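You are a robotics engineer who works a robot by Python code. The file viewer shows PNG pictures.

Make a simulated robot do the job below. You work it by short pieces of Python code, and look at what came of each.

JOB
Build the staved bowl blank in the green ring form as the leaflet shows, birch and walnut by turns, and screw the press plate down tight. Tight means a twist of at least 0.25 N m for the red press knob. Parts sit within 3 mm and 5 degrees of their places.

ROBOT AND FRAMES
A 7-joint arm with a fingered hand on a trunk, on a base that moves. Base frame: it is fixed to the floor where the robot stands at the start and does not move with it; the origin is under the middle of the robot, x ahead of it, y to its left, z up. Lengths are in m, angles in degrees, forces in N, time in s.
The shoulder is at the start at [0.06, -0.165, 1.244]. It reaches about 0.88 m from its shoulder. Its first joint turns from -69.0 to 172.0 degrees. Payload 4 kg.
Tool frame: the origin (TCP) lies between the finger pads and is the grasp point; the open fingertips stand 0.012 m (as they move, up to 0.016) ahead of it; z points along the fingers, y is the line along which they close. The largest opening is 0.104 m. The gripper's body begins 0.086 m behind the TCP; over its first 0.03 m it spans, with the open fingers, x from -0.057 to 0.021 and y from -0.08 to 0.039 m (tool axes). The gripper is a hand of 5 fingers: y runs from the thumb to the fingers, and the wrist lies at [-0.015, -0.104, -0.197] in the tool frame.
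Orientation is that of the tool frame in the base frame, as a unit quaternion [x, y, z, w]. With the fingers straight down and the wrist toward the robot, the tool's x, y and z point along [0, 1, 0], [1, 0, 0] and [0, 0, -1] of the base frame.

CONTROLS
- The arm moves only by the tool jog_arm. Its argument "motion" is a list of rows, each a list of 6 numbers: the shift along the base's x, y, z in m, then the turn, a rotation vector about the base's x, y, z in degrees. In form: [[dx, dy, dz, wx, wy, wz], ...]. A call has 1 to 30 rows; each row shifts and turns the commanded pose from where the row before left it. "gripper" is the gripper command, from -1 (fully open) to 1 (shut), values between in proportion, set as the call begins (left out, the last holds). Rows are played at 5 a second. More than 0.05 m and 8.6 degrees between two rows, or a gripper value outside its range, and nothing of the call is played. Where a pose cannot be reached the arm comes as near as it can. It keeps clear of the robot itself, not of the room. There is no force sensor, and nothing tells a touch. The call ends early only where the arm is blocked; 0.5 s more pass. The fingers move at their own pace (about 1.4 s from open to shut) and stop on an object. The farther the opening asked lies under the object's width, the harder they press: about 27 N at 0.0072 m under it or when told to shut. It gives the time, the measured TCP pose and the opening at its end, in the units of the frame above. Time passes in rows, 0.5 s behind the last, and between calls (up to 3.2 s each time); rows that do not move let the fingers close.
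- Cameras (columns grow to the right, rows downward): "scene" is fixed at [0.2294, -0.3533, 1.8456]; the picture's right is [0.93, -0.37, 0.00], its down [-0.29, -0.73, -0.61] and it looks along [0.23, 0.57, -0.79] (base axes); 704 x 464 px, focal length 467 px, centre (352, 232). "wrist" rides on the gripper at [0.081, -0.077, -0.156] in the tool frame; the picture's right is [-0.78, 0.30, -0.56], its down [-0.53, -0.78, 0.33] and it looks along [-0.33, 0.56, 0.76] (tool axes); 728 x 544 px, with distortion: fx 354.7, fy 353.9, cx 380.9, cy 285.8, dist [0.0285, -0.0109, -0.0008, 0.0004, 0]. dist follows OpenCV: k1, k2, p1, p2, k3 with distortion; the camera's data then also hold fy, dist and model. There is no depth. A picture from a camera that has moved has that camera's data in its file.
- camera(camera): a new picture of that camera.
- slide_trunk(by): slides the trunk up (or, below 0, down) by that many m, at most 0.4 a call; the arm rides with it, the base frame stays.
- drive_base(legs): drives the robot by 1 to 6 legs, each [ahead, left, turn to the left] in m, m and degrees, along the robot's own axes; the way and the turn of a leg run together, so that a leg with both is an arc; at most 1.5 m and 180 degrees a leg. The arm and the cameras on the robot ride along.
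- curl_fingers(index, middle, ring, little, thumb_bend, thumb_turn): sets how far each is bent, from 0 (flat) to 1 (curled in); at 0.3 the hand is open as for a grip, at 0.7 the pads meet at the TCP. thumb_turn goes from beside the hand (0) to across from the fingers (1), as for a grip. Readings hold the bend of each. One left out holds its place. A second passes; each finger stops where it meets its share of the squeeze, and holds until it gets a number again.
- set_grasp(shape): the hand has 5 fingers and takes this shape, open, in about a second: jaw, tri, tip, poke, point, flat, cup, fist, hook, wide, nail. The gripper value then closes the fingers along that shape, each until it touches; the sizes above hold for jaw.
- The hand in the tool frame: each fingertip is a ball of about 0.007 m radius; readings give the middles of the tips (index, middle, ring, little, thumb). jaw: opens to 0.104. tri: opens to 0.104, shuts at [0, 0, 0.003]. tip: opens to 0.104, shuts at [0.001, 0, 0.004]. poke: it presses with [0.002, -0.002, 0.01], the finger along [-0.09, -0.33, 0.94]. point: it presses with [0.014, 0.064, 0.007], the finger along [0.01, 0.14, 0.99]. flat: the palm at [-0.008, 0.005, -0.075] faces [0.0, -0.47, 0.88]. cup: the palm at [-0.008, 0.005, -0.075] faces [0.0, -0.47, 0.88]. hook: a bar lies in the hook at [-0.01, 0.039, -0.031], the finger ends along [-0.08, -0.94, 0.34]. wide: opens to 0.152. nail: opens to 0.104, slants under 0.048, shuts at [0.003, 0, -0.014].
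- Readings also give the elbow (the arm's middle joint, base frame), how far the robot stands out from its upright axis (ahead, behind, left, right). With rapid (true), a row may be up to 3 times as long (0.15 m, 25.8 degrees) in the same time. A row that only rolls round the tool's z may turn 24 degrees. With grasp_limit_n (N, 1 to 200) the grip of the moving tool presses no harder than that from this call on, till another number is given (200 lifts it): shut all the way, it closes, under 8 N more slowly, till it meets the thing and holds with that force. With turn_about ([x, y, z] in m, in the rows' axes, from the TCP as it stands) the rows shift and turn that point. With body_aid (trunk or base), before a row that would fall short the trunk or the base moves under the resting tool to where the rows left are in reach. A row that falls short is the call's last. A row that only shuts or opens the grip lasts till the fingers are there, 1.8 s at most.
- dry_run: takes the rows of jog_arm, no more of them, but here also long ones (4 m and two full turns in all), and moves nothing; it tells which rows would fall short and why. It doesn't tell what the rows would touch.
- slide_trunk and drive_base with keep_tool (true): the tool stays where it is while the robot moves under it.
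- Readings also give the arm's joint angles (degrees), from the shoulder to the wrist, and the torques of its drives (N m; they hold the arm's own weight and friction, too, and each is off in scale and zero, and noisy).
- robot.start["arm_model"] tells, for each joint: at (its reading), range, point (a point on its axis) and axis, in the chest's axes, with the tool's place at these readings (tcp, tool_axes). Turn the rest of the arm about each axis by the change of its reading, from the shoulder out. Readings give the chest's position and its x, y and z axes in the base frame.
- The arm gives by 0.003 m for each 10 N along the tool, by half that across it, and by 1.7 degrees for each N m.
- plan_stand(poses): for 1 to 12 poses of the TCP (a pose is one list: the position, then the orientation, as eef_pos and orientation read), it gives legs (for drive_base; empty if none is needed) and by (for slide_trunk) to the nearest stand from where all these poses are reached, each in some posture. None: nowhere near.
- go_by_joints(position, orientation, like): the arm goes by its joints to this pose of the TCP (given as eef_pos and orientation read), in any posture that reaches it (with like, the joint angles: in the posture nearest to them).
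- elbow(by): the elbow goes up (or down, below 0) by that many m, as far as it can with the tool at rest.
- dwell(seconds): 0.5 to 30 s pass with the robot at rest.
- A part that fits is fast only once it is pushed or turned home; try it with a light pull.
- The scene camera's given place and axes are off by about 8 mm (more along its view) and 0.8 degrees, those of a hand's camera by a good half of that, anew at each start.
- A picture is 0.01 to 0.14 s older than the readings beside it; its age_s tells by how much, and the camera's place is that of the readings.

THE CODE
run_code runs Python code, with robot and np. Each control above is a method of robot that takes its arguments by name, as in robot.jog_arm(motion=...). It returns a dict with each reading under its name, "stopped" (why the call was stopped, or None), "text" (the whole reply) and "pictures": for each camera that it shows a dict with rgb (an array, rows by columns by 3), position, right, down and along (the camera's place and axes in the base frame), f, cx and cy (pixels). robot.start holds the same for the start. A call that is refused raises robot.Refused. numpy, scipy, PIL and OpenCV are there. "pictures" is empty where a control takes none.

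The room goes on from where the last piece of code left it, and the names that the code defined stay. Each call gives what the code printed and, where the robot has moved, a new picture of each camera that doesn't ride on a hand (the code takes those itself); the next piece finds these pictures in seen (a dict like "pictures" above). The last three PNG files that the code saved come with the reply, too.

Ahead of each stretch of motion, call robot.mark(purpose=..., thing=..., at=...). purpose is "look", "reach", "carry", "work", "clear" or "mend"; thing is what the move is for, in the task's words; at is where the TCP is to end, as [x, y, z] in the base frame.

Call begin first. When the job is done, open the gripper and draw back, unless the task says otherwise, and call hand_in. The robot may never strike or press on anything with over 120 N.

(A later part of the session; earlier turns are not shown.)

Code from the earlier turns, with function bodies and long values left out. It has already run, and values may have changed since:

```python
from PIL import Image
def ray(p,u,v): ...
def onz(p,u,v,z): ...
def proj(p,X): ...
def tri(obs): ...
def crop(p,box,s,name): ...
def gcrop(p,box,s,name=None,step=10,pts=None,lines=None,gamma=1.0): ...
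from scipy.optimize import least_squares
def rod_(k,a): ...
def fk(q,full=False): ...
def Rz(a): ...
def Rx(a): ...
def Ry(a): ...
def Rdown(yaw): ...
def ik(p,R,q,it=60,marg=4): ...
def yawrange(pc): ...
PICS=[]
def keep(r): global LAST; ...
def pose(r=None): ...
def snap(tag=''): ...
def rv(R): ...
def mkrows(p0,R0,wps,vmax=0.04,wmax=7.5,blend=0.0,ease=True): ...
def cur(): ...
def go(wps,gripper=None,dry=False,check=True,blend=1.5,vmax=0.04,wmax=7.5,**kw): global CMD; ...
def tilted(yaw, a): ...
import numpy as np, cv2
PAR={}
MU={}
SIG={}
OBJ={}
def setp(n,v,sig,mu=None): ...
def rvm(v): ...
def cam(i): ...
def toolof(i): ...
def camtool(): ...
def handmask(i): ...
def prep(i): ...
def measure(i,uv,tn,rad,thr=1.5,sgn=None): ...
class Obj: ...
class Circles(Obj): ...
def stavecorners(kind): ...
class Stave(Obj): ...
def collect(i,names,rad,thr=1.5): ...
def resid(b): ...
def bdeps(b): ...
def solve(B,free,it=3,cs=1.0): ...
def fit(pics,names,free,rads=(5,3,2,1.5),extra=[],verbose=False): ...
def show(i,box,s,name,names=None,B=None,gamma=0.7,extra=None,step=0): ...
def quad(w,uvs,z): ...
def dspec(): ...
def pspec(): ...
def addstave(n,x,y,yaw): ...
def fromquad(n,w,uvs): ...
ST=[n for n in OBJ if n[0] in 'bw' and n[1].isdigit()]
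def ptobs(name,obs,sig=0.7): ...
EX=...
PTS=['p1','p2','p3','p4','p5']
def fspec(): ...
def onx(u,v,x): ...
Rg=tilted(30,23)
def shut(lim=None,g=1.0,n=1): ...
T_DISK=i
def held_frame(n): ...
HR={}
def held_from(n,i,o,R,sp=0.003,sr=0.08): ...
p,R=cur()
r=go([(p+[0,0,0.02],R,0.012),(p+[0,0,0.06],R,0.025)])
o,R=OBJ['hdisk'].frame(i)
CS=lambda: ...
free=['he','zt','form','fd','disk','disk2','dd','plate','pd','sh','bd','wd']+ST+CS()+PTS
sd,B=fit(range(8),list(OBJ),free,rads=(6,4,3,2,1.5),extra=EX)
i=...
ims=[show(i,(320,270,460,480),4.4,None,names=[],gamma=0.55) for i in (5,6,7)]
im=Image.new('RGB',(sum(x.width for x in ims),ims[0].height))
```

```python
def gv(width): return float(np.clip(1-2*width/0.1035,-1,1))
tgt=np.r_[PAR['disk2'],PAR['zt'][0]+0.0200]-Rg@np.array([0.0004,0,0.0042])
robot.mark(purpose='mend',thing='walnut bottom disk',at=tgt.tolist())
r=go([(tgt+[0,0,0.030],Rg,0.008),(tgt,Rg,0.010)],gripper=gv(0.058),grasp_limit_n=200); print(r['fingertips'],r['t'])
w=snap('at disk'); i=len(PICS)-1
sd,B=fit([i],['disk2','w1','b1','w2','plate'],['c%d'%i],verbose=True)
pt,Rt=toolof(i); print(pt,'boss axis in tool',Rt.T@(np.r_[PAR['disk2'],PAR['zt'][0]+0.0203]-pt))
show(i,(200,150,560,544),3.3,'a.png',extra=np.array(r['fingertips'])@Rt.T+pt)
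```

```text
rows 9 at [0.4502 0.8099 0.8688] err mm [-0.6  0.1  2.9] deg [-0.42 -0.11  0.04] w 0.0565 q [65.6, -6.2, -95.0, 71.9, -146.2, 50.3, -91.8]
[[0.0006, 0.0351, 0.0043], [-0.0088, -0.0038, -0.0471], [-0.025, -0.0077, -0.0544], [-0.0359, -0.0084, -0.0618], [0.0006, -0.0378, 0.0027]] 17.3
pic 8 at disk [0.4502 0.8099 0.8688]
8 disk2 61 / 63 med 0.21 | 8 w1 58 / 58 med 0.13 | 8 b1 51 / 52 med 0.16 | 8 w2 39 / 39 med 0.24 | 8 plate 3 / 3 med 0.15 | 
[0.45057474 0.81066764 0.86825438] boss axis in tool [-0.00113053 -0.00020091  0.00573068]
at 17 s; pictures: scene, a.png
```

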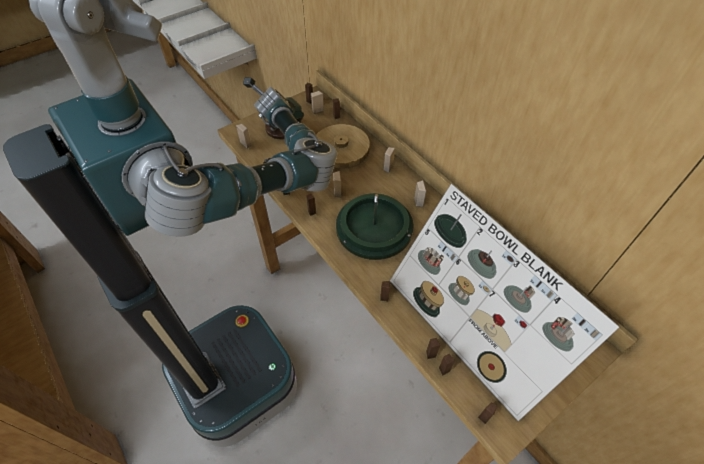

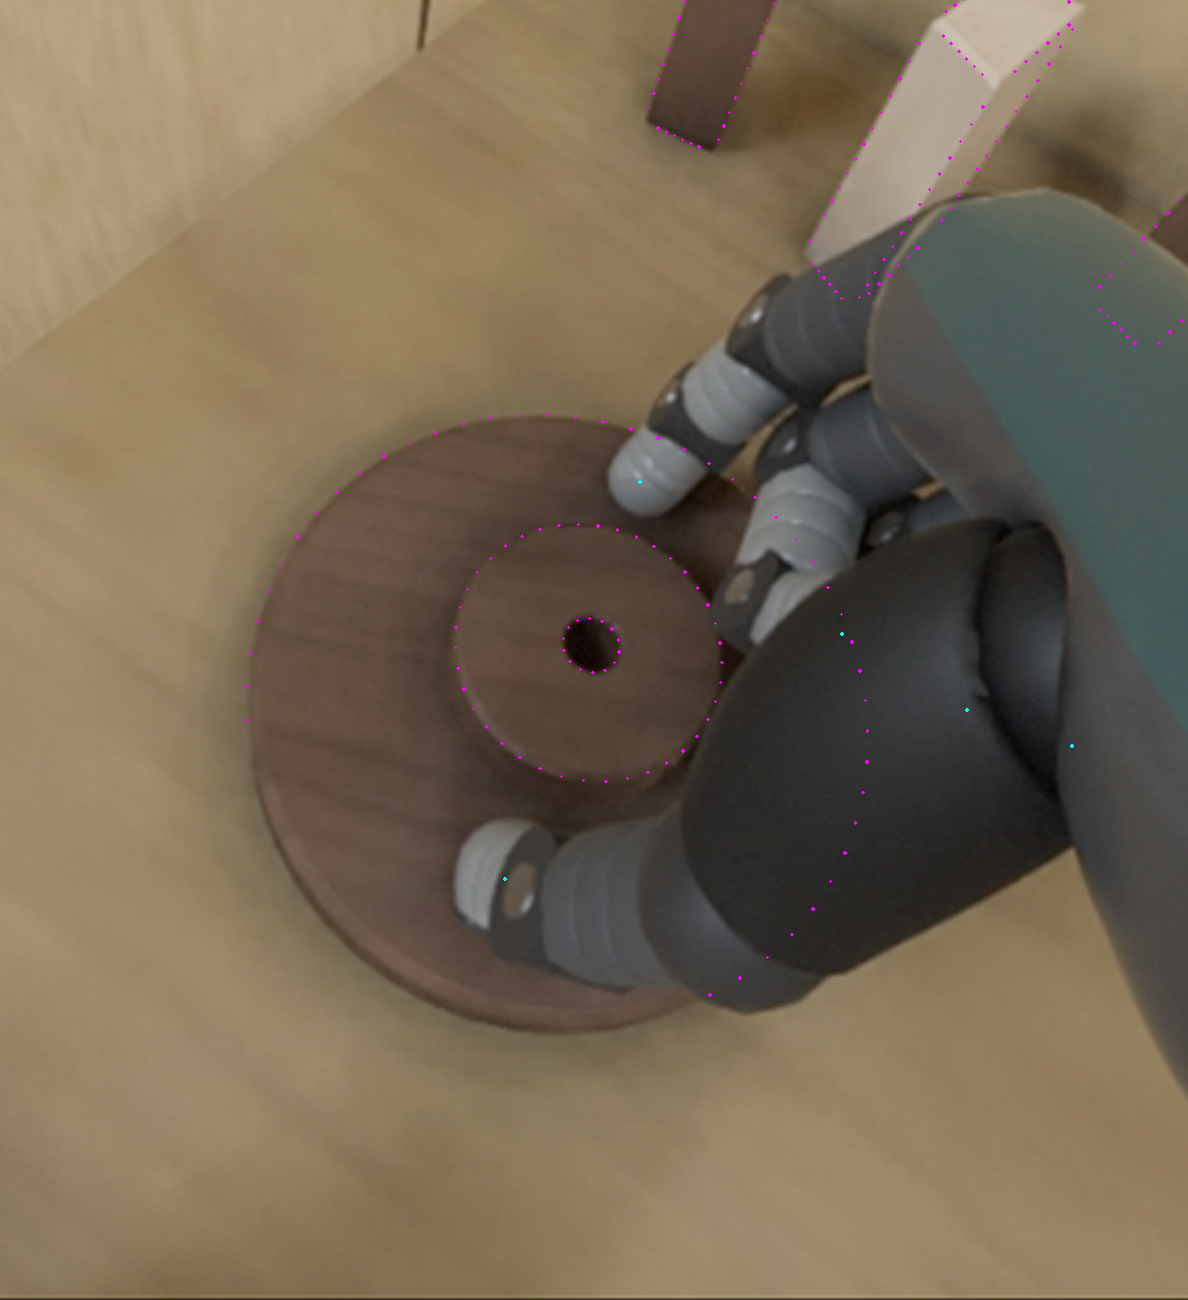

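```python
p,R=cur()
rows=[[0,0,0.0035,0,0,0]]+[[0]*6]*4
r=keep(robot.jog_arm(motion=rows,gripper=1,grasp_limit_n=18)); CMD=(p+[0,0,0.0035],R); print(r['text'])
w=snap('disk gripped'); i=len(PICS)-1
sd,B=fit([i],['disk2','w1','b1','w2','plate'],['c%d'%i],verbose=True)
pt,Rt=toolof(i); print(pt,'boss axis in tool',Rt.T@(np.r_[PAR['disk2'],PAR['zt'][0]+0.0203]-pt))
show(i,(200,150,560,544),3.3,'a.png',extra=np.array(r['fingertips'])@Rt.T+pt)
```

```text
t: 18.8
eef_pos: [0.4513, 0.8106, 0.869]
orientation: [0.49, 0.85, 0.098, -0.17]
gripper_width: 0.037
shape: tip
bend: [0.56, 0.95, 0.97, 0.99, 0.55, 1.0]
fingertips: [[0.0005, 0.0257, 0.0039], [-0.0096, -0.0033, -0.0509], [-0.0249, -0.0072, -0.0594], [-0.0365, -0.008, -0.065], [0.0002, -0.0261, 0.0022]]
joint angles: [65.8, -6.2, -95.0, 72.1, -146.1, 50.5, -91.8]
joint torques: [17.37, -4.8, 7.44, 3.0, -0.68, -0.34, -0.02]
elbow: [0.4159, 0.3657, 1.1072]
joints allow a turn about the tool's z of: [50.0, -40.0]
trunk travel left (down, up): [-0.739, 0.171]
robot x, y, heading: [0.0325, 0.3749, 14.8]
stands out: [0.568, 0.24, 0.331, 0.24]
chest position: [0.038, 0.377, 1.2445]
chest axes: [[0.9666, 0.2564, -0.0029], [-0.2564, 0.9666, 0.0], [0.0028, 0.0008, 1.0]]
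pic 9 disk gripped [0.4513 0.8106 0.869 ]
9 disk2 54 / 55 med 0.24 | 9 w1 58 / 58 med 0.29 | 9 b1 50 / 51 med 0.29 | 9 w2 38 / 39 med 0.37 | 
[0.45053169 0.8105514  0.86963283] boss axis in tool [-0.00158721 -0.00011078  0.00703314]
at 19 s; pictures: scene, a.png
```

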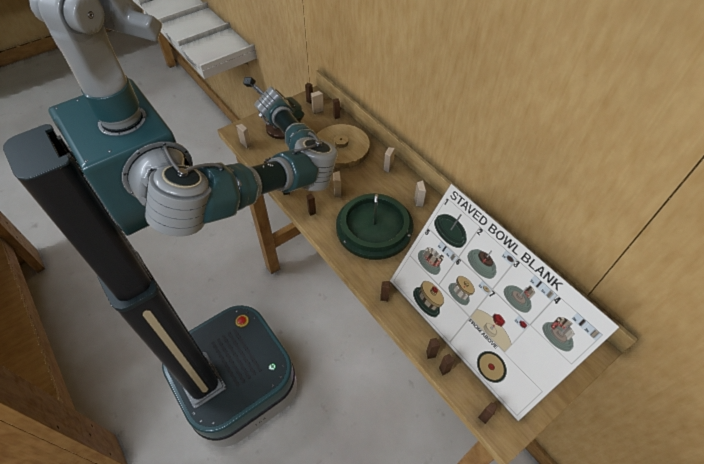

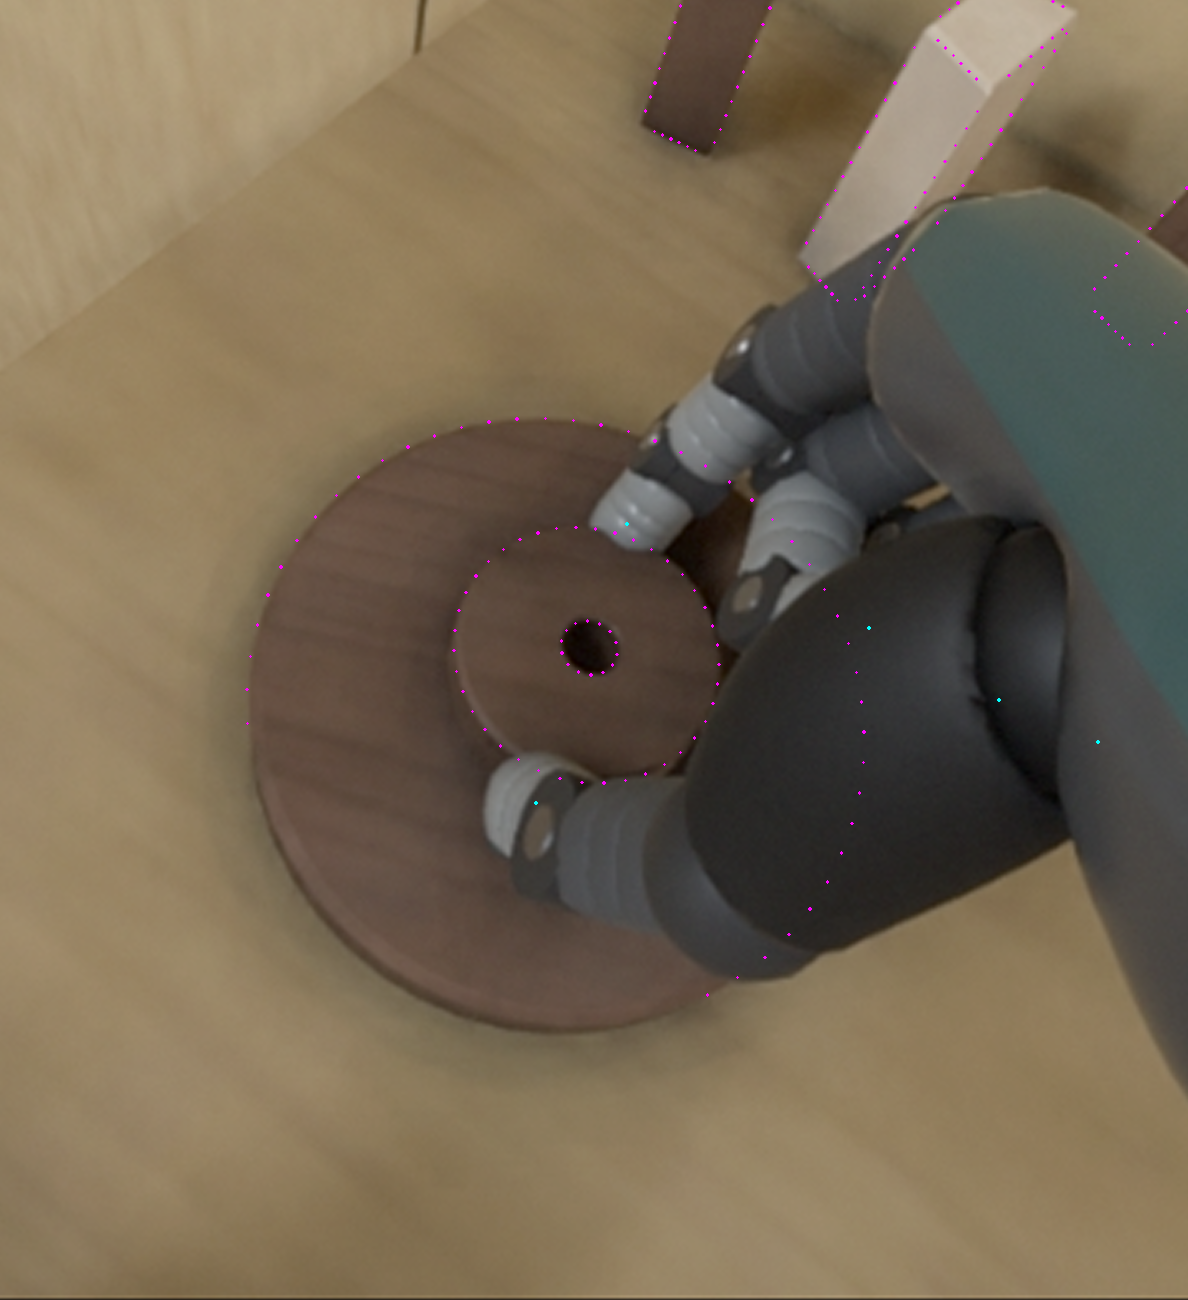

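```python
robot.mark(purpose='carry',thing='walnut bottom disk',at=[0.567,0.329,0.881])
i0=len(PICS)-1
held_from('hdisk',i0,np.r_[PAR['disk2'],PAR['zt']],np.eye(3))
OBJ['hdisk']=Circles(held_frame('hdisk'),dspec,['hdisk','dd']); OBJ['hdisk'].active=lambda i:i>9
OBJ['disk2'].active=lambda i:7<=i<=9
p,R=cur()
r=go([(p+[0,0,0.018],R,0.008)]); print(r['fingertips'],r['bend'])
w=snap('disk lifted'); i=len(PICS)-1
sd,B=fit([i],['hdisk','w1','b1','w2'],['hdisk','c%d'%i],verbose=True,rads=(8,5,3,2,1.5))
o,R=OBJ['hdisk'].frame(i); print(o-np.r_[PAR['disk'],PAR['zt']],R[:,2],PAR['hdisk'],MU['hdisk'])
show(i,(200,150,560,544),3.3,'a.png')
```

```text
rows 4 at [0.4504 0.8105 0.8869] err mm [-0.4  0.7 -0.5] deg [-0.34 -0.16 -0.08] w 0.0355 q [67.5, -5.7, -94.1, 74.0, -144.6, 52.2, -92.0]
[[0.0005, 0.0257, 0.0039], [-0.0091, -0.0036, -0.0585], [-0.0246, -0.0039, -0.067], [-0.037, -0.0051, -0.0705], [0.0002, -0.0261, 0.0022]] [0.56, 1.0, 1.0, 1.0, 0.55, 1.0]
pic 10 disk lifted [0.4504 0.8105 0.8869]
10 hdisk 53 / 55 med 0.12 | 10 w1 58 / 58 med 0.14 | 10 b1 38 / 39 med 0.25 | 10 w2 31 / 31 med 0.23 | 
[ 0.00156743 -0.00136139  0.01756568] [-0.00216736  0.01712813  0.99985095] [-0.01013263 -0.00011075  0.02558099  0.00587455 -0.0143064   0.0024343 ] [-0.00943334 -0.00012657  0.02575554  0.          0.          0.        ]
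at 20 s; pictures: scene, a.png
```

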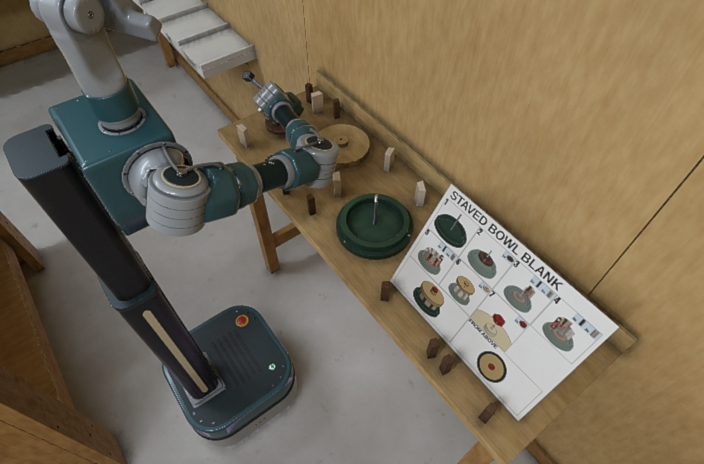

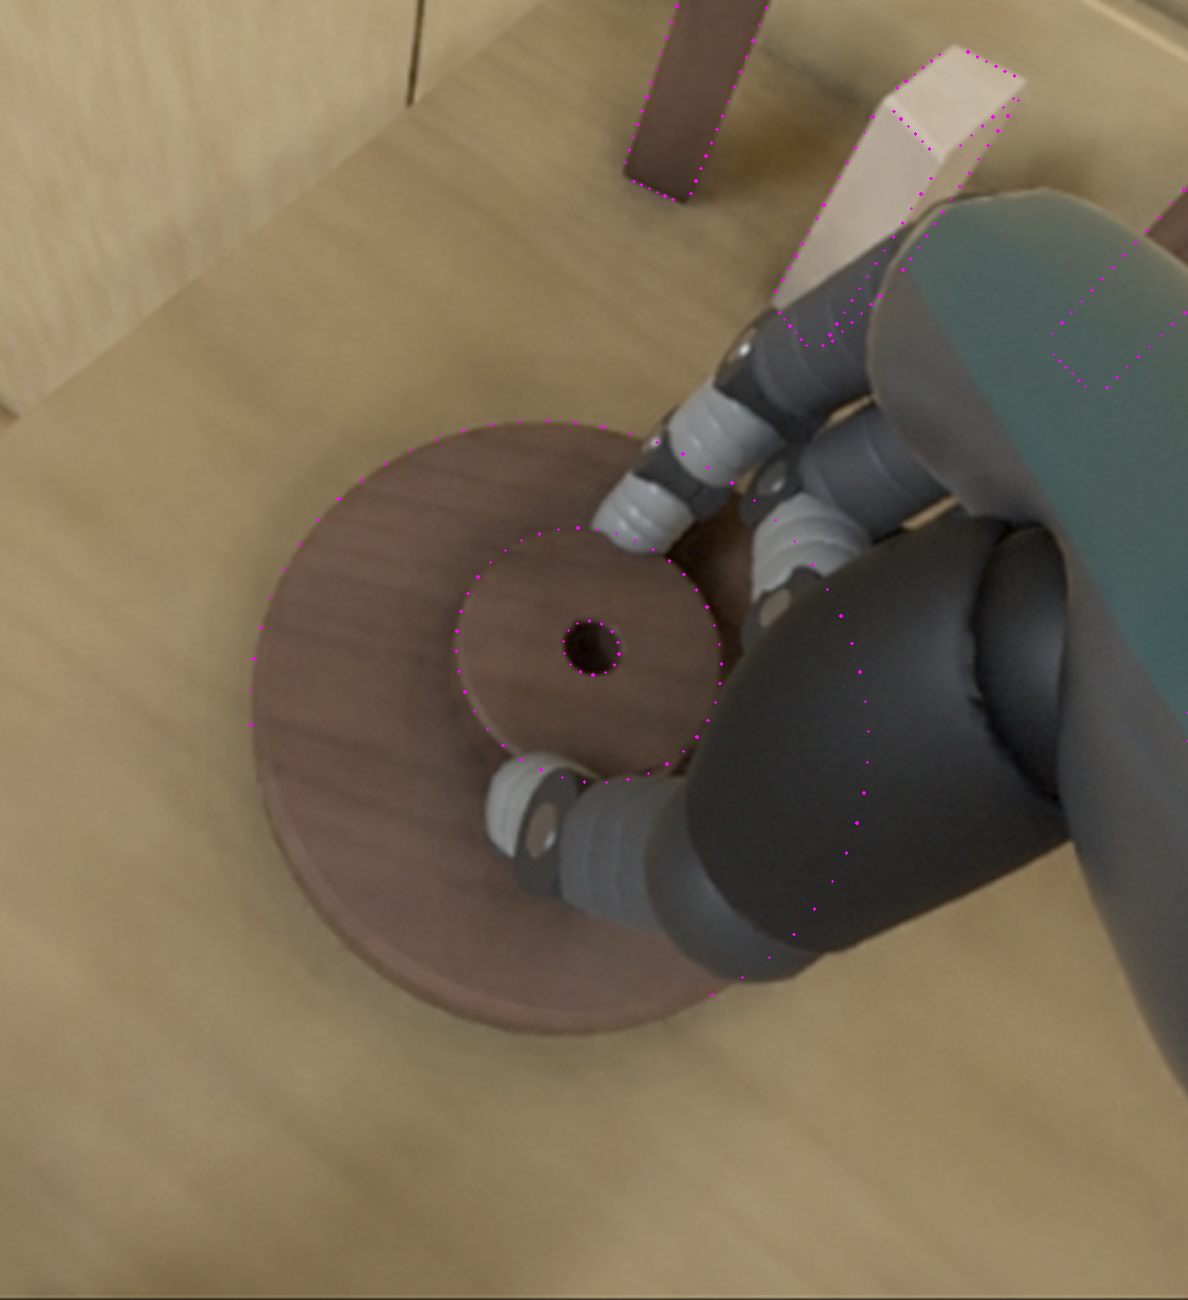

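```python
def tool_for(n,o_target,R_tool):
    return np.array(o_target)-R_tool@PAR[n][:3]
FZ=lambda:PAR['zt'][0]+PAR['fd'][6]
RODZ=lambda:PAR['zt'][0]+PAR['fd'][7]
Rp=tilted(-10,23)
over=tool_for('hdisk',np.r_[PAR['form'],RODZ()+0.012],Rp); print(over)
ex=Rdown(-10)[:,0];ey=Rdown(-10)[:,1]
stop=over-0.07*ey-0.01*ex+[0,0,0.004]
p,R=cur()
go([(p+[0,0,0.08],R,0.03),([0.46,0.68,1.02],tilted(20,23)),(stop,Rp),(over,Rp),(over-[0,0,0.13],Rp)],dry=True)
r=go([(p+[0,0,0.08],R,0.03),([0.46,0.68,1.02],tilted(20,23)),(stop,Rp)],vmax=0.035,blend=2.5); print(r['fingertips'])
w=snap('before rod'); i=len(PICS)-1
live=lambda i:[n for n in OBJ if OBJ[n].on(i)]
sd,B=fit([i],live(i),['hdisk','c%d'%i],verbose=True,rads=(6,4,3,2,1.5))
o,R=OBJ['hdisk'].frame(i); print(o,R[:,2],PAR['hdisk'],PAR['c%d'%i]*1e3)
show(i,(0,0,600,544),2.3,'a.png')
```

```text
[0.56686585 0.32782158 1.0150838 ]
22 every row is in reach
fingertips at the last pose, as now bent (base frame): [[0.591, 0.326, 0.881], [0.558, 0.298, 0.935], [0.554, 0.281, 0.936], [0.551, 0.269, 0.935], [0.54, 0.334, 0.882]]
rows 20 at [0.497  0.3301 1.0181] err mm [ 0.8 -0.  -1. ] deg [-0.14  0.17 -0.15] w 0.0355 q [70.7, 74.4, -81.6, 143.4, -141.8, 73.0, -71.4]
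[[-0.0001, 0.0234, 0.0035], [-0.0091, -0.0036, -0.0585], [-0.0246, -0.0039, -0.067], [-0.037, -0.0051, -0.0705], [-0.0003, -0.026, 0.0034]]
pic 11 before rod [0.497  0.3301 1.0181]
11 form 98 / 131 med 0.16 | 11 plate 88 / 88 med 0.18 | 11 b3 50 / 54 med 0.48 | 11 w3 18 / 18 med 0.47 | 11 w4 58 / 58 med 0.29 | 11 b6 78 / 78 med 0.14 | 11 b7 66 / 67 med 0.18 | 11 b4 78 / 78 med 0.14 | 11 b5 77 / 78 med 0.21 | 11 w5 5 / 5 med 0.45 | 11 hdisk 52 / 54 med 0.14 | 
[0.49606119 0.33181989 0.99313927] [0.00663762 0.0142804  0.999876  ] [-0.01008317 -0.00026701  0.02475502  0.0019809  -0.01937227  0.00073538] [ 1.31024881  3.13246348  0.92956312  0.79954567 -1.54186004  0.07540128]
at 25 s; pictures: scene, a.png
```

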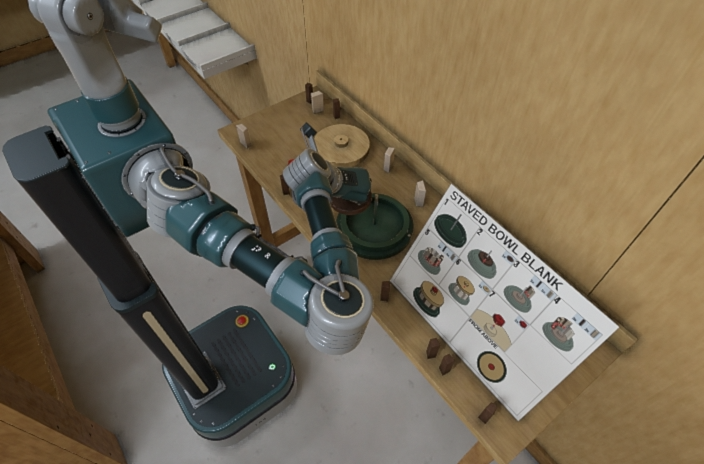

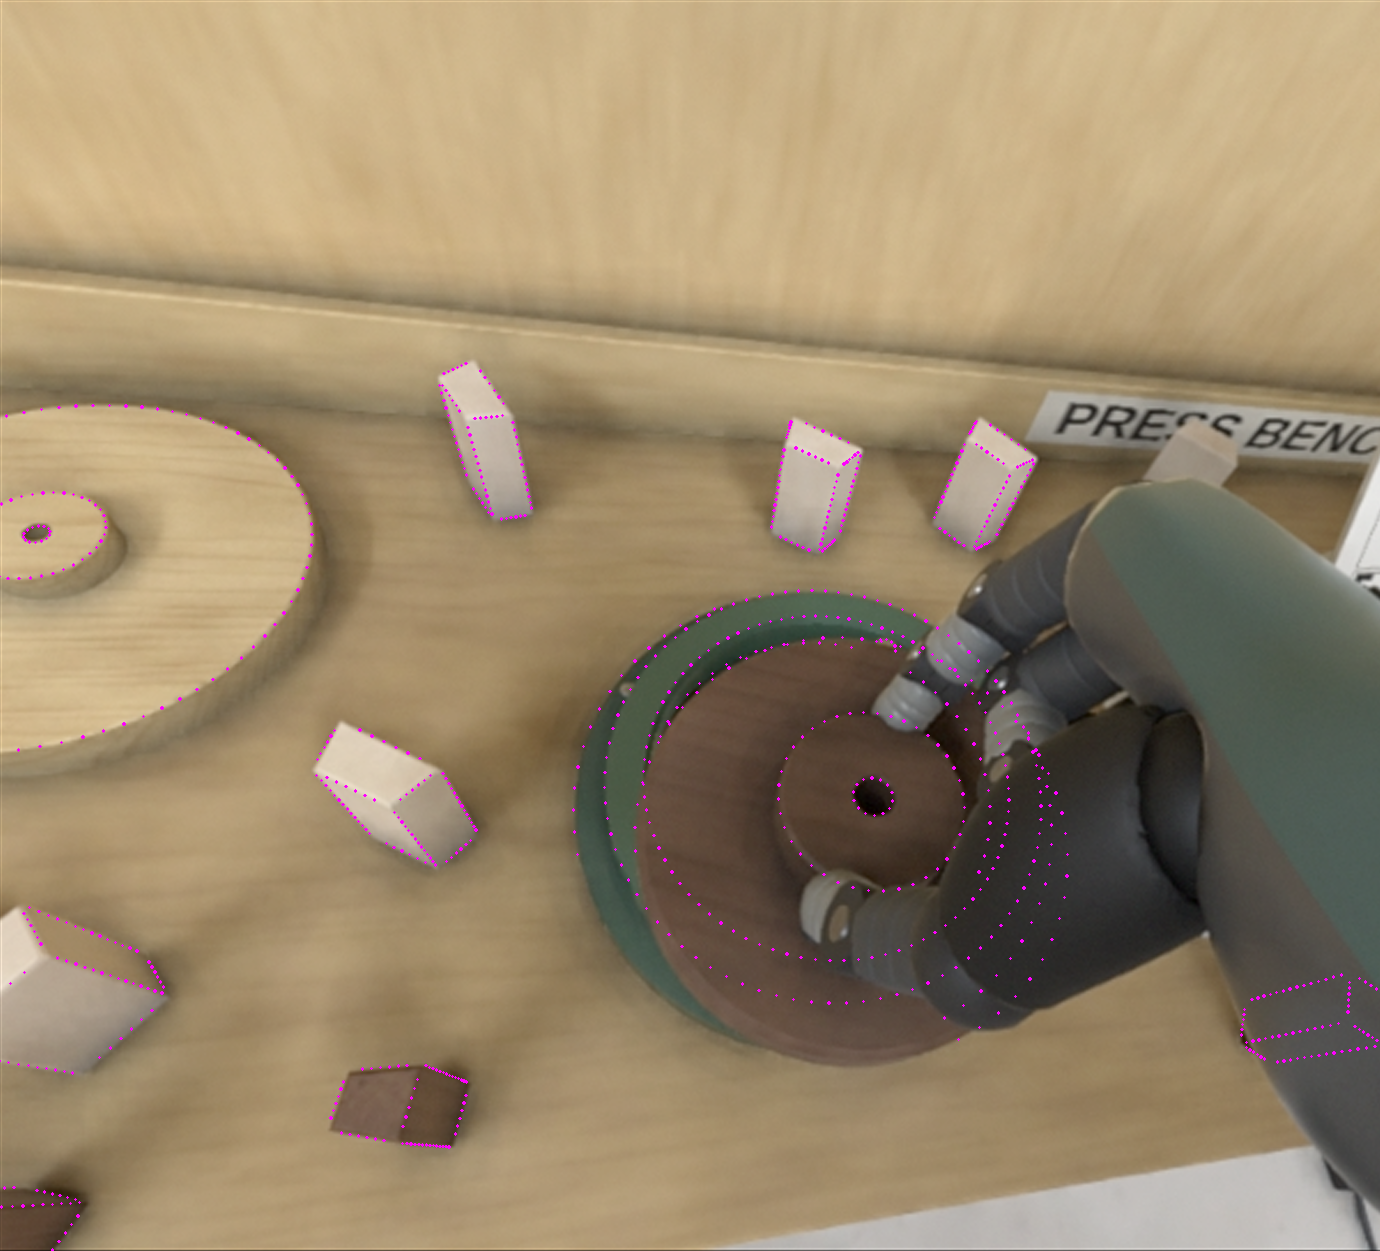

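```python
OBJ['hdisk'].solids=lambda:[(-1,PAR['dd'][0]+0.002,0,PAR['dd'][1])]
_h=OBJ['hdisk'].hit
def dhit(i,cp,X,_h=_h):
    o,R=OBJ['hdisk'].frame(i); own=np.abs(((X-o)@R)[:,2]-0.013)<0.0145
    return _h(i,cp,X)&~own
OBJ['hdisk'].hit=dhit
def gfit(pics=None,rads=(2.5,2,1.5),more=[],rep=('he','zt','form','fd','sh','bd','wd')):
    pics=list(pics or range(len(PICS)))
    names=[n for n in OBJ if any(OBJ[n].on(i) for i in pics)]
    free=list(dict.fromkeys(['he']+[d for n in names for d in OBJ[n].deps]+['c%d'%i for i in pics]+PTS+more))
    for i in pics: cam(i)
    sd,B=fit(pics,names,free,rads=rads,extra=EX)
    for n in rep: print(n,(PAR[n]*1e3).round(2),(sd[n]*1e3).round(2))
    return sd,B
sd,B=gfit(rep=('he','zt','form','fd','sh','bd','wd','dd','hdisk','c3','c4','c9','c10','c11'))
i=11;c=cam(i)
print(proj(c,np.r_[PAR['form'],RODZ()]))
o,R=OBJ['hdisk'].frame(i); print(o,R[:,2])
show(i,(350,250,420,310),14,'a.png',extra=np.r_[PAR['form'],RODZ()]+0.0036*np.array([[np.cos(a),np.sin(a),0] for a in np.arange(0,6.28,0.4)]),names=[])
```

```text
he [-1.22  4.11 -0.19 -0.94 -3.08 -2.66] [1.   1.06 1.52 1.02 0.94 1.07]
zt [840.25] [1.75]
form [563.5  328.56] [1.32 1.1 ]
fd [ 77.27  91.88  36.33 105.1   15.82  76.37  14.   133.54] [0.13 0.15 0.28 0.21 0.51 0.43 0.76 0.43]
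sh [67.34] [0.14]
bd [28.99 38.14 18.05] [0.11 0.14 0.06]
wd [14.4  19.29 18.66] [0.13 0.08 0.06]
dd [53.22 11.81 21.8  26.81  4.63] [0.15 0.42 0.06 0.36 0.04]
hdisk [ -9.01  -2.93  27.78   4.77 -12.57   2.01] [ 1.12  1.25  1.63 31.67  5.49 73.6 ]
c3 [ 1.13  0.55 -0.14 -0.77 -1.08  2.68] [0.38 0.42 0.37 0.89 1.04 0.85]
c4 [ 0.14  0.27 -0.78 -0.03  1.05  0.32] [0.44 0.46 0.43 1.34 1.45 0.98]
c9 [-1.23  0.05  0.06  0.98  0.69 -2.51] [0.34 0.38 0.4  1.35 1.37 1.02]
c10 [-0.62 -0.15  0.04  0.19  1.54  0.1 ] [0.41 0.46 0.42 1.39 1.5  1.42]
c11 [ 0.74  1.02  0.81 -0.33 -1.21  0.24] [0.5  0.59 0.35 0.98 1.07 0.87]
[[384.67954013 282.17426747]]
[0.49318434 0.33209243 0.990655  ] [0.00878902 0.00817411 0.99992797]
at 25 s; pictures: a.png
```

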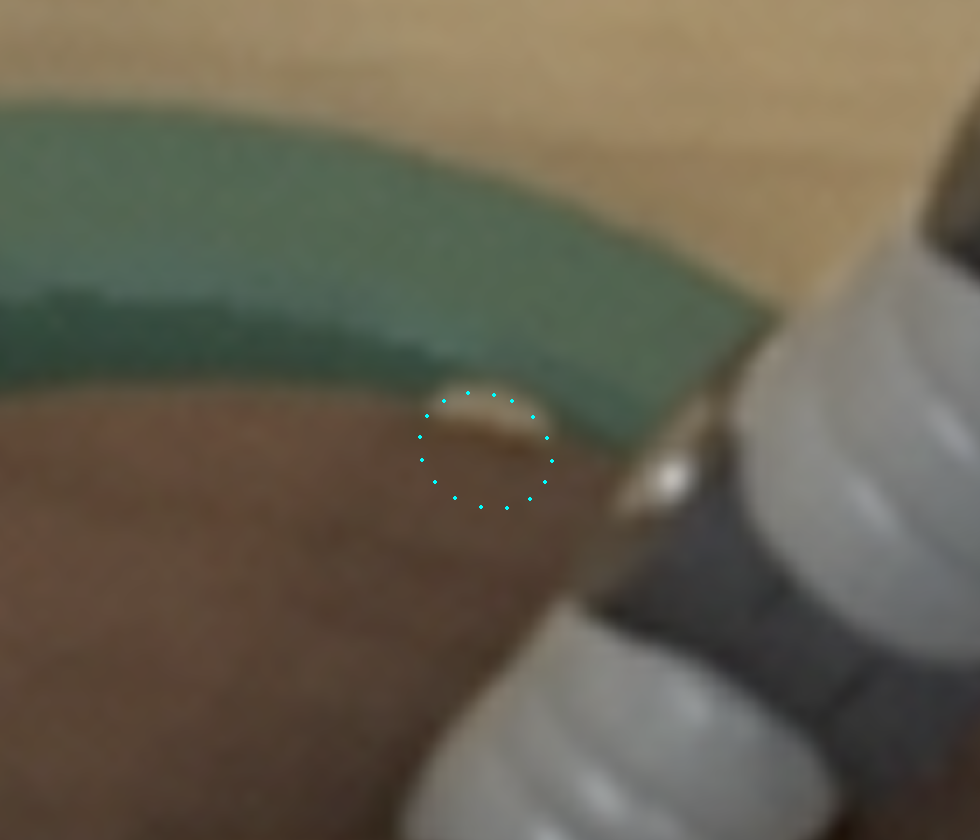

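```python
def tipcircle(i):
    # fit a circle of the fingertip's rounded end
    ft=np.array(PICS[i]['rd']['fingertips'][0]); 
    c0={4:(399.5,279.8),5:(396.4,291.2),7:(379.7,332.4),8:(394.8,295.5),3:(405,267)}[i]
    c=np.array(c0,float); r_=10.0
    for rad in (3,2,1.5):
        a=np.radians(np.arange(60,215,8)); uv=c+r_*np.stack([np.cos(a),np.sin(a)],1); tn=np.stack([-np.sin(a),np.cos(a)],1)
        q,nr,ok,g=measure(i,uv,tn,rad)
        s=least_squares(lambda x:np.linalg.norm(q[ok]-x[:2],axis=1)-x[2],np.r_[c,r_],loss='soft_l1',f_scale=0.3); c=s.x[:2];r_=s.x[2]
    print(i,c.round(1),round(r_,2),'pred',proj(camtool(),ft).round(1),'r mm',round(r_/354.7*((ft-camtool()['position'])@camtool()['along'])*1e3,2))
    return c,ft
TIPO=[]
for i in (4,5,7,8):
    c,ft=tipcircle(i); TIPO.append(dict(deps=['he'],fn=(lambda c=c,ft=ft:(proj(camtool(),ft)[0]-c)/1.5),cs=3))
EX=EX+TIPO
for i in range(len(PICS)): SIG['c%d'%i][:3]=0.001
def fspec():
    f=PAR['fd']; return [(f[0],f[2],'all',90),(f[1],f[2],'all',90),(f[3],f[4],'notnear',70),(f[3],0,'near',70),(f[5],f[6],'far',60),(0.004,f[7],'notnear',16)]
OBJ['form'].spec=fspec
sd,B=gfit(rep=('he','zt','form','fd','sh','bd','wd','dd','hdisk')+tuple(CS()))
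for t in TIPO: print(t['fn']()*1.5)
```

```text
4 [402.2 277.9] 11.28 pred [[406.5 275.2]] r mm 6.95
5 [397.5 290.5] 11.12 pred [[402.  287.8]] r mm 6.68
7 [380.8 332. ] 12.66 pred [[385.3 326.2]] r mm 6.98
8 [395.9 294.6] 11.3 pred [[398.9 292.1]] r mm 6.71
he [ 0.88  2.19 -0.39 -1.31 -2.59 -2.29] [0.44 0.48 1.55 1.04 0.92 1.11]
zt [841.8] [1.67]
form [565.57 328.03] [1.18 0.7 ]
fd [ 77.31  91.94  36.46 105.15  15.96  76.48  14.   133.22] [0.15 0.17 0.29 0.23 0.51 0.43 0.76 0.43]
sh [67.38] [0.15]
bd [29.02 38.17 18.07] [0.11 0.14 0.06]
wd [14.41 19.31 18.67] [0.13 0.08 0.06]
dd [53.19 11.92 21.79 26.92  4.63] [0.15 0.42 0.07 0.37 0.04]
hdisk [ -9.65  -1.    25.86   5.06 -12.33   2.1 ] [ 0.8   1.    1.46 31.66  5.49 73.6 ]
c0 [-0.46  0.02 -0.39  0.02  0.63 -0.16] [0.91 0.99 0.86 1.71 1.66 1.98]
c1 [-0.72  0.2   0.91 -0.86 -0.37 -0.25] [0.64 0.73 0.55 1.15 1.13 1.02]
c2 [-0.14 -1.49  0.71 -0.59 -1.14  1.15] [0.52 0.58 0.44 0.98 1.1  0.92]
c3 [ 1.23  0.4  -0.19 -1.06 -0.67  2.51] [0.45 0.48 0.42 0.91 1.07 0.86]
c4 [ 0.12  0.27 -0.98 -0.08  0.8   0.27] [0.53 0.56 0.52 1.43 1.58 1.01]
c5 [-0.7  -0.83 -0.09  0.58  0.58 -0.96] [0.42 0.46 0.46 1.33 1.39 0.98]
c6 [-0.13 -0.18 -0.24  0.67 -0.02 -0.24] [0.42 0.46 0.46 1.33 1.39 0.98]
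c7 [ 0.81 -0.12 -0.45 -0.78 -0.09  0.51] [0.51 0.54 0.48 1.47 1.57 1.09]
c8 [ 0.96 -0.08 -0.48 -0.23  2.27  0.45] [0.42 0.46 0.46 1.28 1.37 1.05]
c9 [-1.33  0.05  0.05  0.85  0.24 -2.55] [0.43 0.47 0.47 1.38 1.44 1.05]
c10 [-0.76 -0.21  0.05  0.27  1.3   0.08] [0.49 0.56 0.5  1.45 1.61 1.51]
c11 [ 1.11  2.25  1.15 -0.27 -1.06  0.25] [0.53 0.55 0.42 0.98 1.09 0.88]
[0.69910466 0.34591634]
[0.81717848 0.3786347 ]
[ 0.52450565 -2.52045978]
[-0.66545531  0.62321807]
at 25 s; pictures: none, as the robot has not moved
```

```python
def newpic(tag,free=[],rads=(5,3,2,1.5),verbose=False):
    w=snap(tag); i=len(PICS)-1; cam(i); SIG['c%d'%i][:3]=0.0013
    if i>0 and np.linalg.norm(PICS[i]['position']-PICS[i-1]['position'])<0.12: PAR['c%d'%i][:3]=0.7*PAR['c%d'%(i-1)][:3]
    sd,B=fit([i],live(i),free+['c%d'%i],rads=rads,verbose=verbose)
    return i,sd,B
def shift(d,dR=None,v=0.02,**kw):
    p,R=cur(); return go([(p+np.array(d),R if dR is None else dR@R,v)],check=False,**kw)
o,R=OBJ['hdisk'].frame(11)
d=np.r_[PAR['form'],RODZ()+0.006]-o; print(d)
p,Rr=cur()
r=go([(p+[d[0]*0.7,d[1]*0.7,0],Rr,0.02),(p+d,Rr,0.012)],check=False)
i,sd,B=newpic('over rod',['hdisk'],verbose=True)
o,R=OBJ['hdisk'].frame(i); print('offset mm',(o-np.r_[PAR['form'],RODZ()])*1e3,R[:,2],PAR['c%d'%i]*1e3,sd)
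show(i,(0,0,600,544),2.3,'a.png')
```

```text
[ 0.07037845 -0.00364035 -0.01148968]
rows 6 at [0.5652 0.3278 1.0074] err mm [-1.4  1.3 -0.2] deg [-0.14  0.17 -0.15] w 0.0355 q [70.4, 70.9, -80.7, 130.0, -139.1, 65.9, -78.8]
pic 12 over rod [0.5652 0.3278 1.0074]
12 form 127 / 127 med 0.11 | 12 plate 35 / 35 med 0.09 | 12 b6 73 / 73 med 0.13 | 12 b7 19 / 19 med 0.24 | 12 b4 58 / 58 med 0.35 | 12 b5 58 / 58 med 0.19 | 12 w5 11 / 11 med 0.33 | 12 hdisk 52 / 55 med 0.17 | 
offset mm [-1.10324801  1.08172498  5.08158689] [0.01059604 0.00535071 0.99992954] [ 1.32285766  0.30271007  0.44913911 -1.27165411  0.98583038 -0.10718507] {'hdisk': array([0.0001889 , 0.00035463, 0.00067375, 0.03171483, 0.00706042, 0.07365557]), 'c12': array([0.00029823, 0.00024498, 0.00015588, 0.000681  , 0.00094274, 0.00031736])}
at 27 s; pictures: scene, a.png
```

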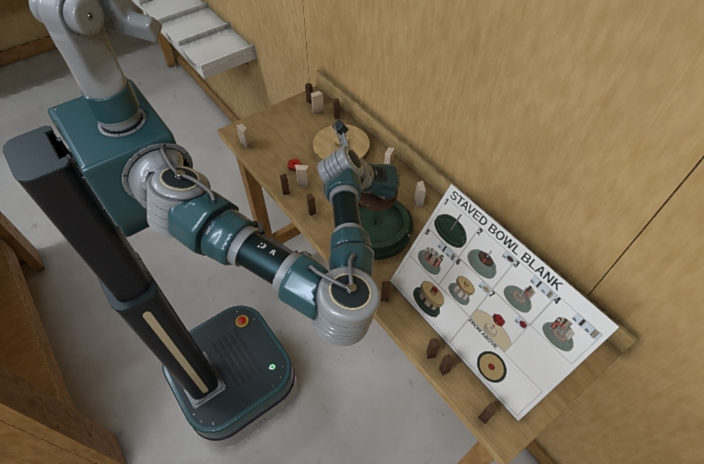

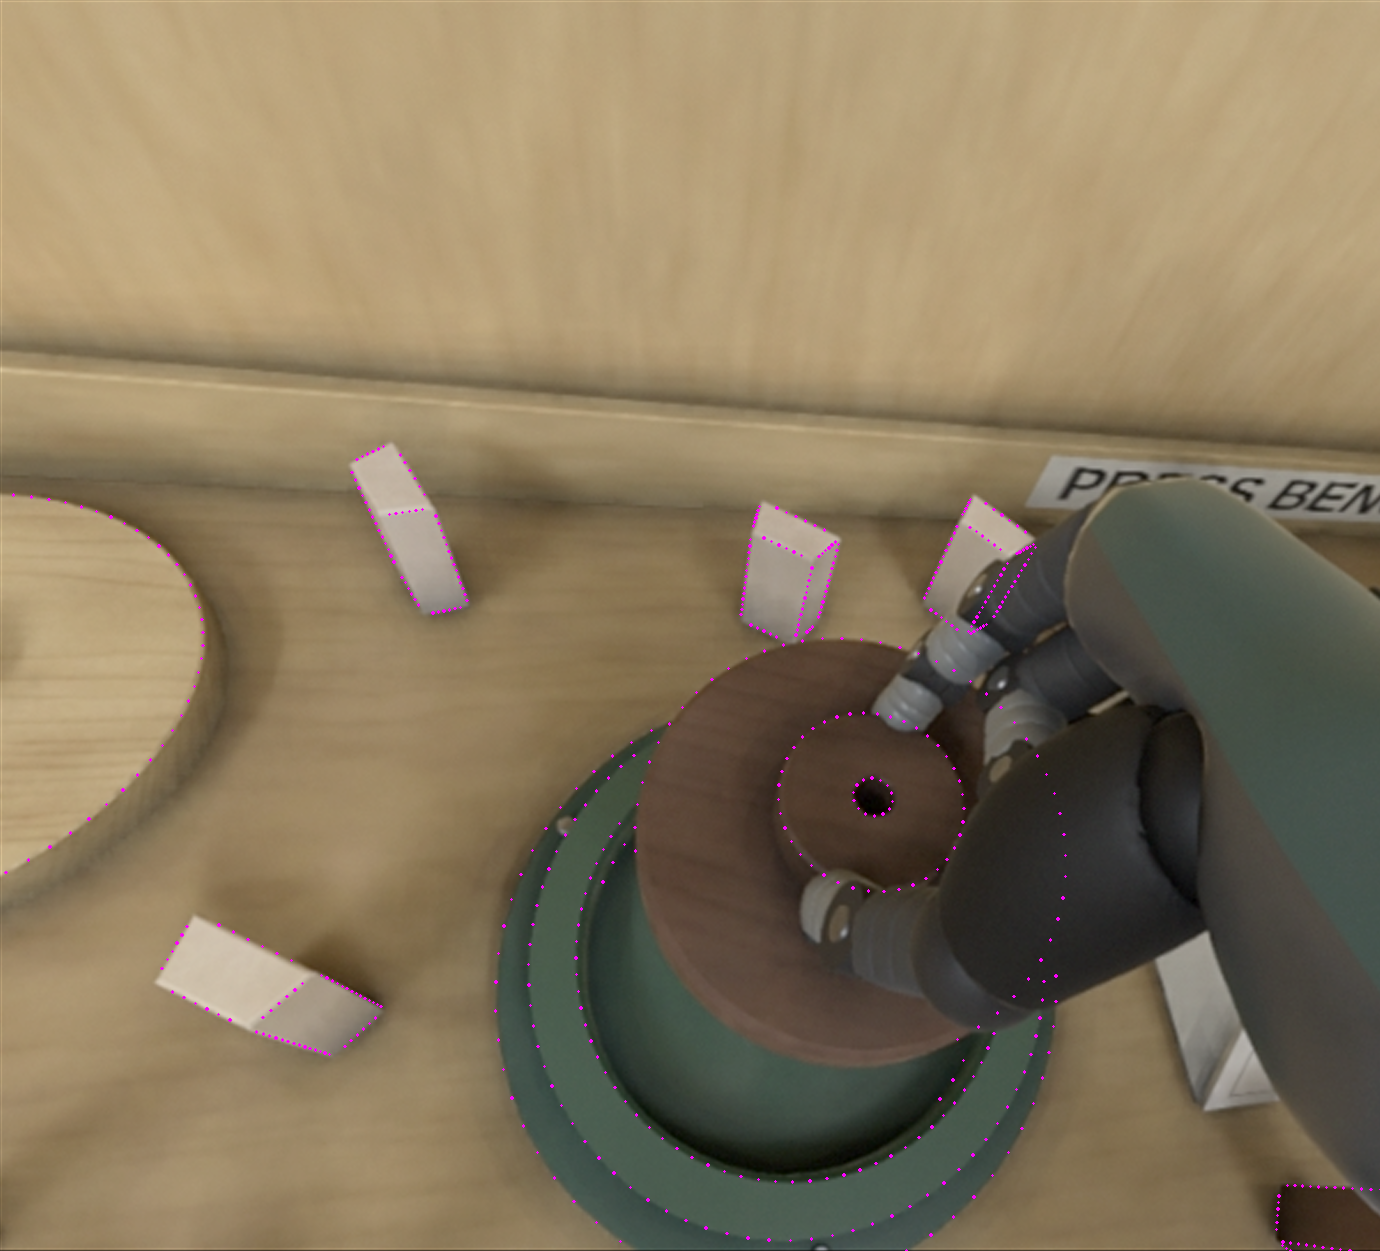

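```python
r=shift([0.0011,-0.0011,-0.003],v=0.003)
i,sd,B=newpic('over rod',['hdisk'])
o,R=OBJ['hdisk'].frame(i); print('offset mm',(o-np.r_[PAR['form'],RODZ()])*1e3,R[:,2],PAR['c%d'%i]*1e3,PAR['hdisk']*1e3)
```

```text
rows 3 at [0.5657 0.3277 1.0047] err mm [-2.   2.3  0.1] deg [ 0.01  0.03 -0.34] w 0.0355 q [70.2, 71.1, -80.8, 129.9, -139.4, 65.4, -78.9]
pic 13 over rod [0.5657 0.3277 1.0047]
offset mm [-0.45184841 -0.77920466  3.02028687] [0.01298182 0.00869482 0.99987793] [ 0.01382136  0.59827018  1.34279447 -2.6424717   1.39131844  0.48133497] [ -9.66301417  -1.23030359  25.49267866   7.37000058 -14.17363638   3.04868759]
at 28 s; pictures: scene
```

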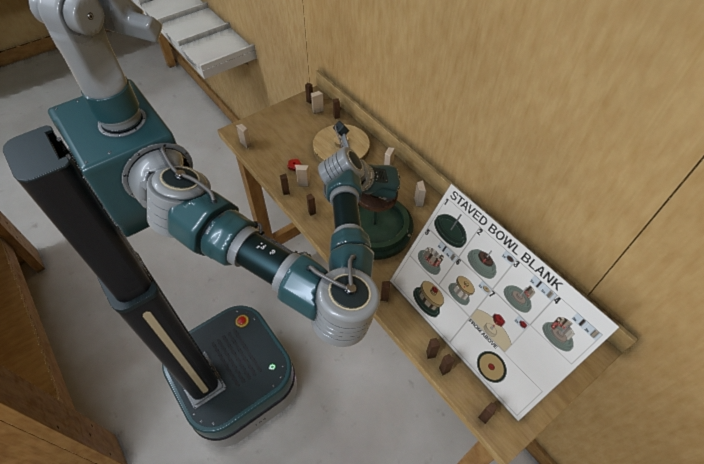

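```python
sd,B=fit([11,12,13],live(13),['hdisk','c11','c12','c13'],rads=(2,1.5,1.5))
for i in (12,13):
    o,R=OBJ['hdisk'].frame(i); print('offset mm',(o-np.r_[PAR['form'],RODZ()])*1e3,R[:,2])
d=np.r_[PAR['form'],RODZ()]-o
p,Rr=cur()
r=go([(p+[d[0]*0.8,d[1]*0.8,-0.001],Rr,0.002),(p+[d[0]*0.8,d[1]*0.8,-0.009],Rr,0.003)],check=False)
i,sd,B=newpic('on rod',['hdisk'])
o,R=OBJ['hdisk'].frame(i); print('offset mm',(o-np.r_[PAR['form'],RODZ()])*1e3,R[:,2],PAR['c%d'%i]*1e3,PAR['hdisk']*1e3,r['joint torques'])
show(i,(200,200,520,544),3.6,'a.png')
```

```text
offset mm [-1.16144597  1.02284471  5.26311907] [0.01099501 0.00847027 0.99990368]
offset mm [-0.39797751 -0.7874652   3.07212156] [0.01096149 0.00902496 0.99989919]
rows 5 at [0.5666 0.3268 0.9959] err mm [-1.4  0.8  0.3] deg [-0.07  0.09 -0.16] w 0.0355 q [69.1, 70.9, -81.3, 129.3, -140.9, 64.5, -78.4]
pic 14 on rod [0.5666 0.3268 0.9959]
offset mm [ 0.44294904 -0.74639511 -5.8461856 ] [0.01132721 0.00839172 0.99990063] [ 0.63526411  0.64137056  0.82024378 -0.72373952  0.88993792 -0.41700669] [ -9.69276442  -1.11151954  25.63137349   5.9638135  -14.0992791    2.36610871] [11.05, 1.8, 7.6, 1.62, -0.88, -0.15, -0.02]
at 29 s; pictures: scene, a.png
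```

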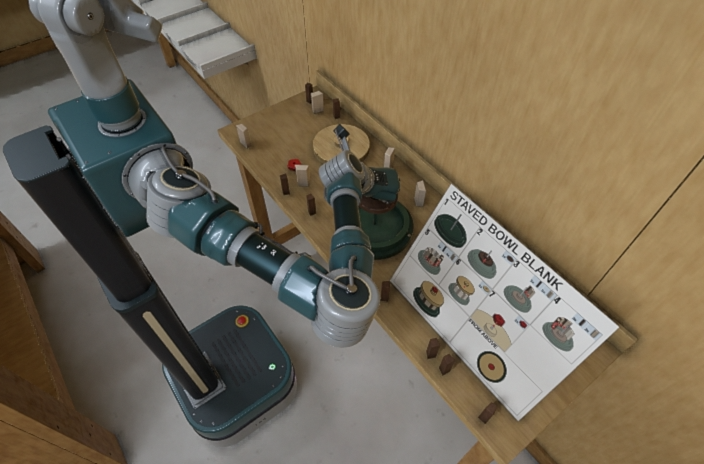

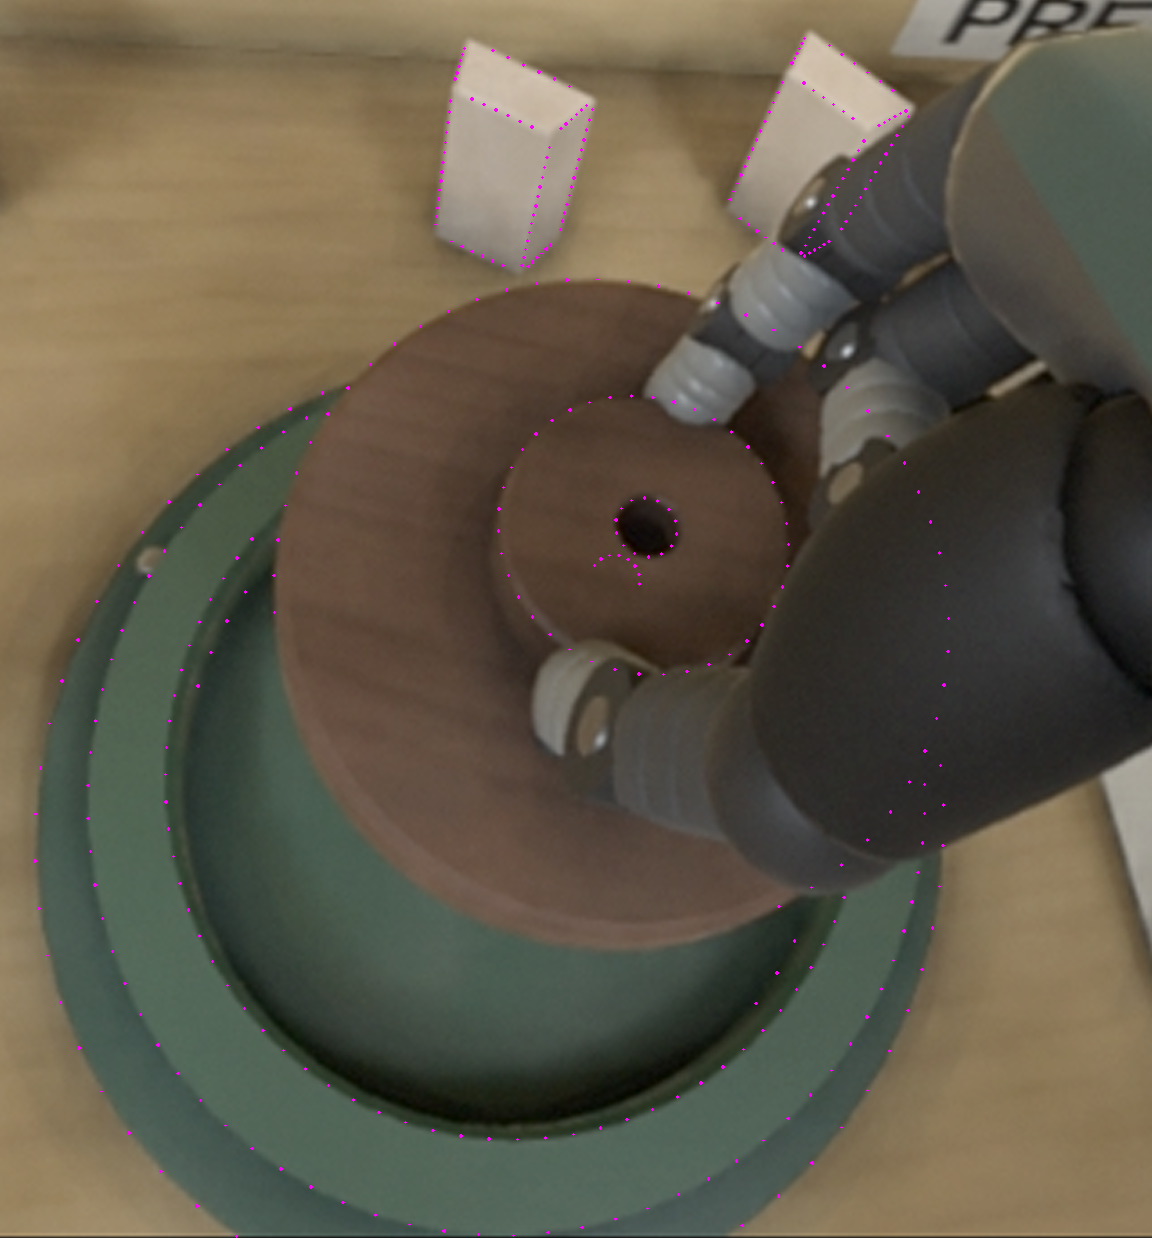

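```python
def held_target(n,i,o_t,R_t=None,upright=False):
    """command pose that brings held thing n from its pose in picture i to (o_t,R_t)"""
    o,R=OBJ[n].frame(i)
    if upright: D=rvm(np.cross(R[:,2],[0,0,1.]))
    elif R_t is not None: D=R_t@R.T
    else: D=np.eye(3)
    pt,Rt=toolof(i); p,Rc=PICS[i]['cmd']
    return p+(np.array(o_t)+D@(pt-o)-pt),D@Rc
PICS[14]['cmd']=cur()
_snap=snap
def snap(tag=''):
    w=_snap(tag); w['cmd']=cur(); return w
p1,R1=held_target('hdisk',14,np.r_[PAR['form'],RODZ()-0.022],upright=True)
p2,R2=held_target('hdisk',14,np.r_[PAR['form'],RODZ()-0.075],upright=True)
r=go([(p1,R1,0.006),(p2,R2,0.010)],check=False)
i,sd,B=newpic('down rod',['hdisk'])
o,R=OBJ['hdisk'].frame(i); print('offset mm',(o-np.r_[PAR['form'],FZ()])*1e3,R[:,2],PAR['c%d'%i]*1e3,PAR['hdisk']*1e3,r['joint torques'])
show(i,(180,180,560,544),3.4,'a.png',extra=np.r_[PAR['form'],RODZ()]+0.004*np.array([[np.cos(a),np.sin(a),0] for a in np.arange(0,6.28,0.4)]))
```

```text
rows 10 at [0.5656 0.3276 0.9268] err mm [-1.6  1.1  0.4] deg [-0.26  0.22 -0.18] w 0.0352 q [63.2, 68.5, -87.7, 125.3, -153.8, 58.4, -71.4]
pic 15 down rod [0.5656 0.3276 0.9268]
offset mm [ 0.11971415  0.66893706 44.11859998] [-0.00108766  0.00796     0.99996773] [ 0.43528624  0.0295503  -0.36473487 -0.88715447  1.11662196  1.77839671] [ -9.90006516  -1.06424693  25.70937344   2.82415264 -18.32561906   1.1569116 ] [10.75, 1.31, 6.99, 2.98, -0.72, -0.51, 0.0]
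at 31 s; pictures: scene, a.png
```

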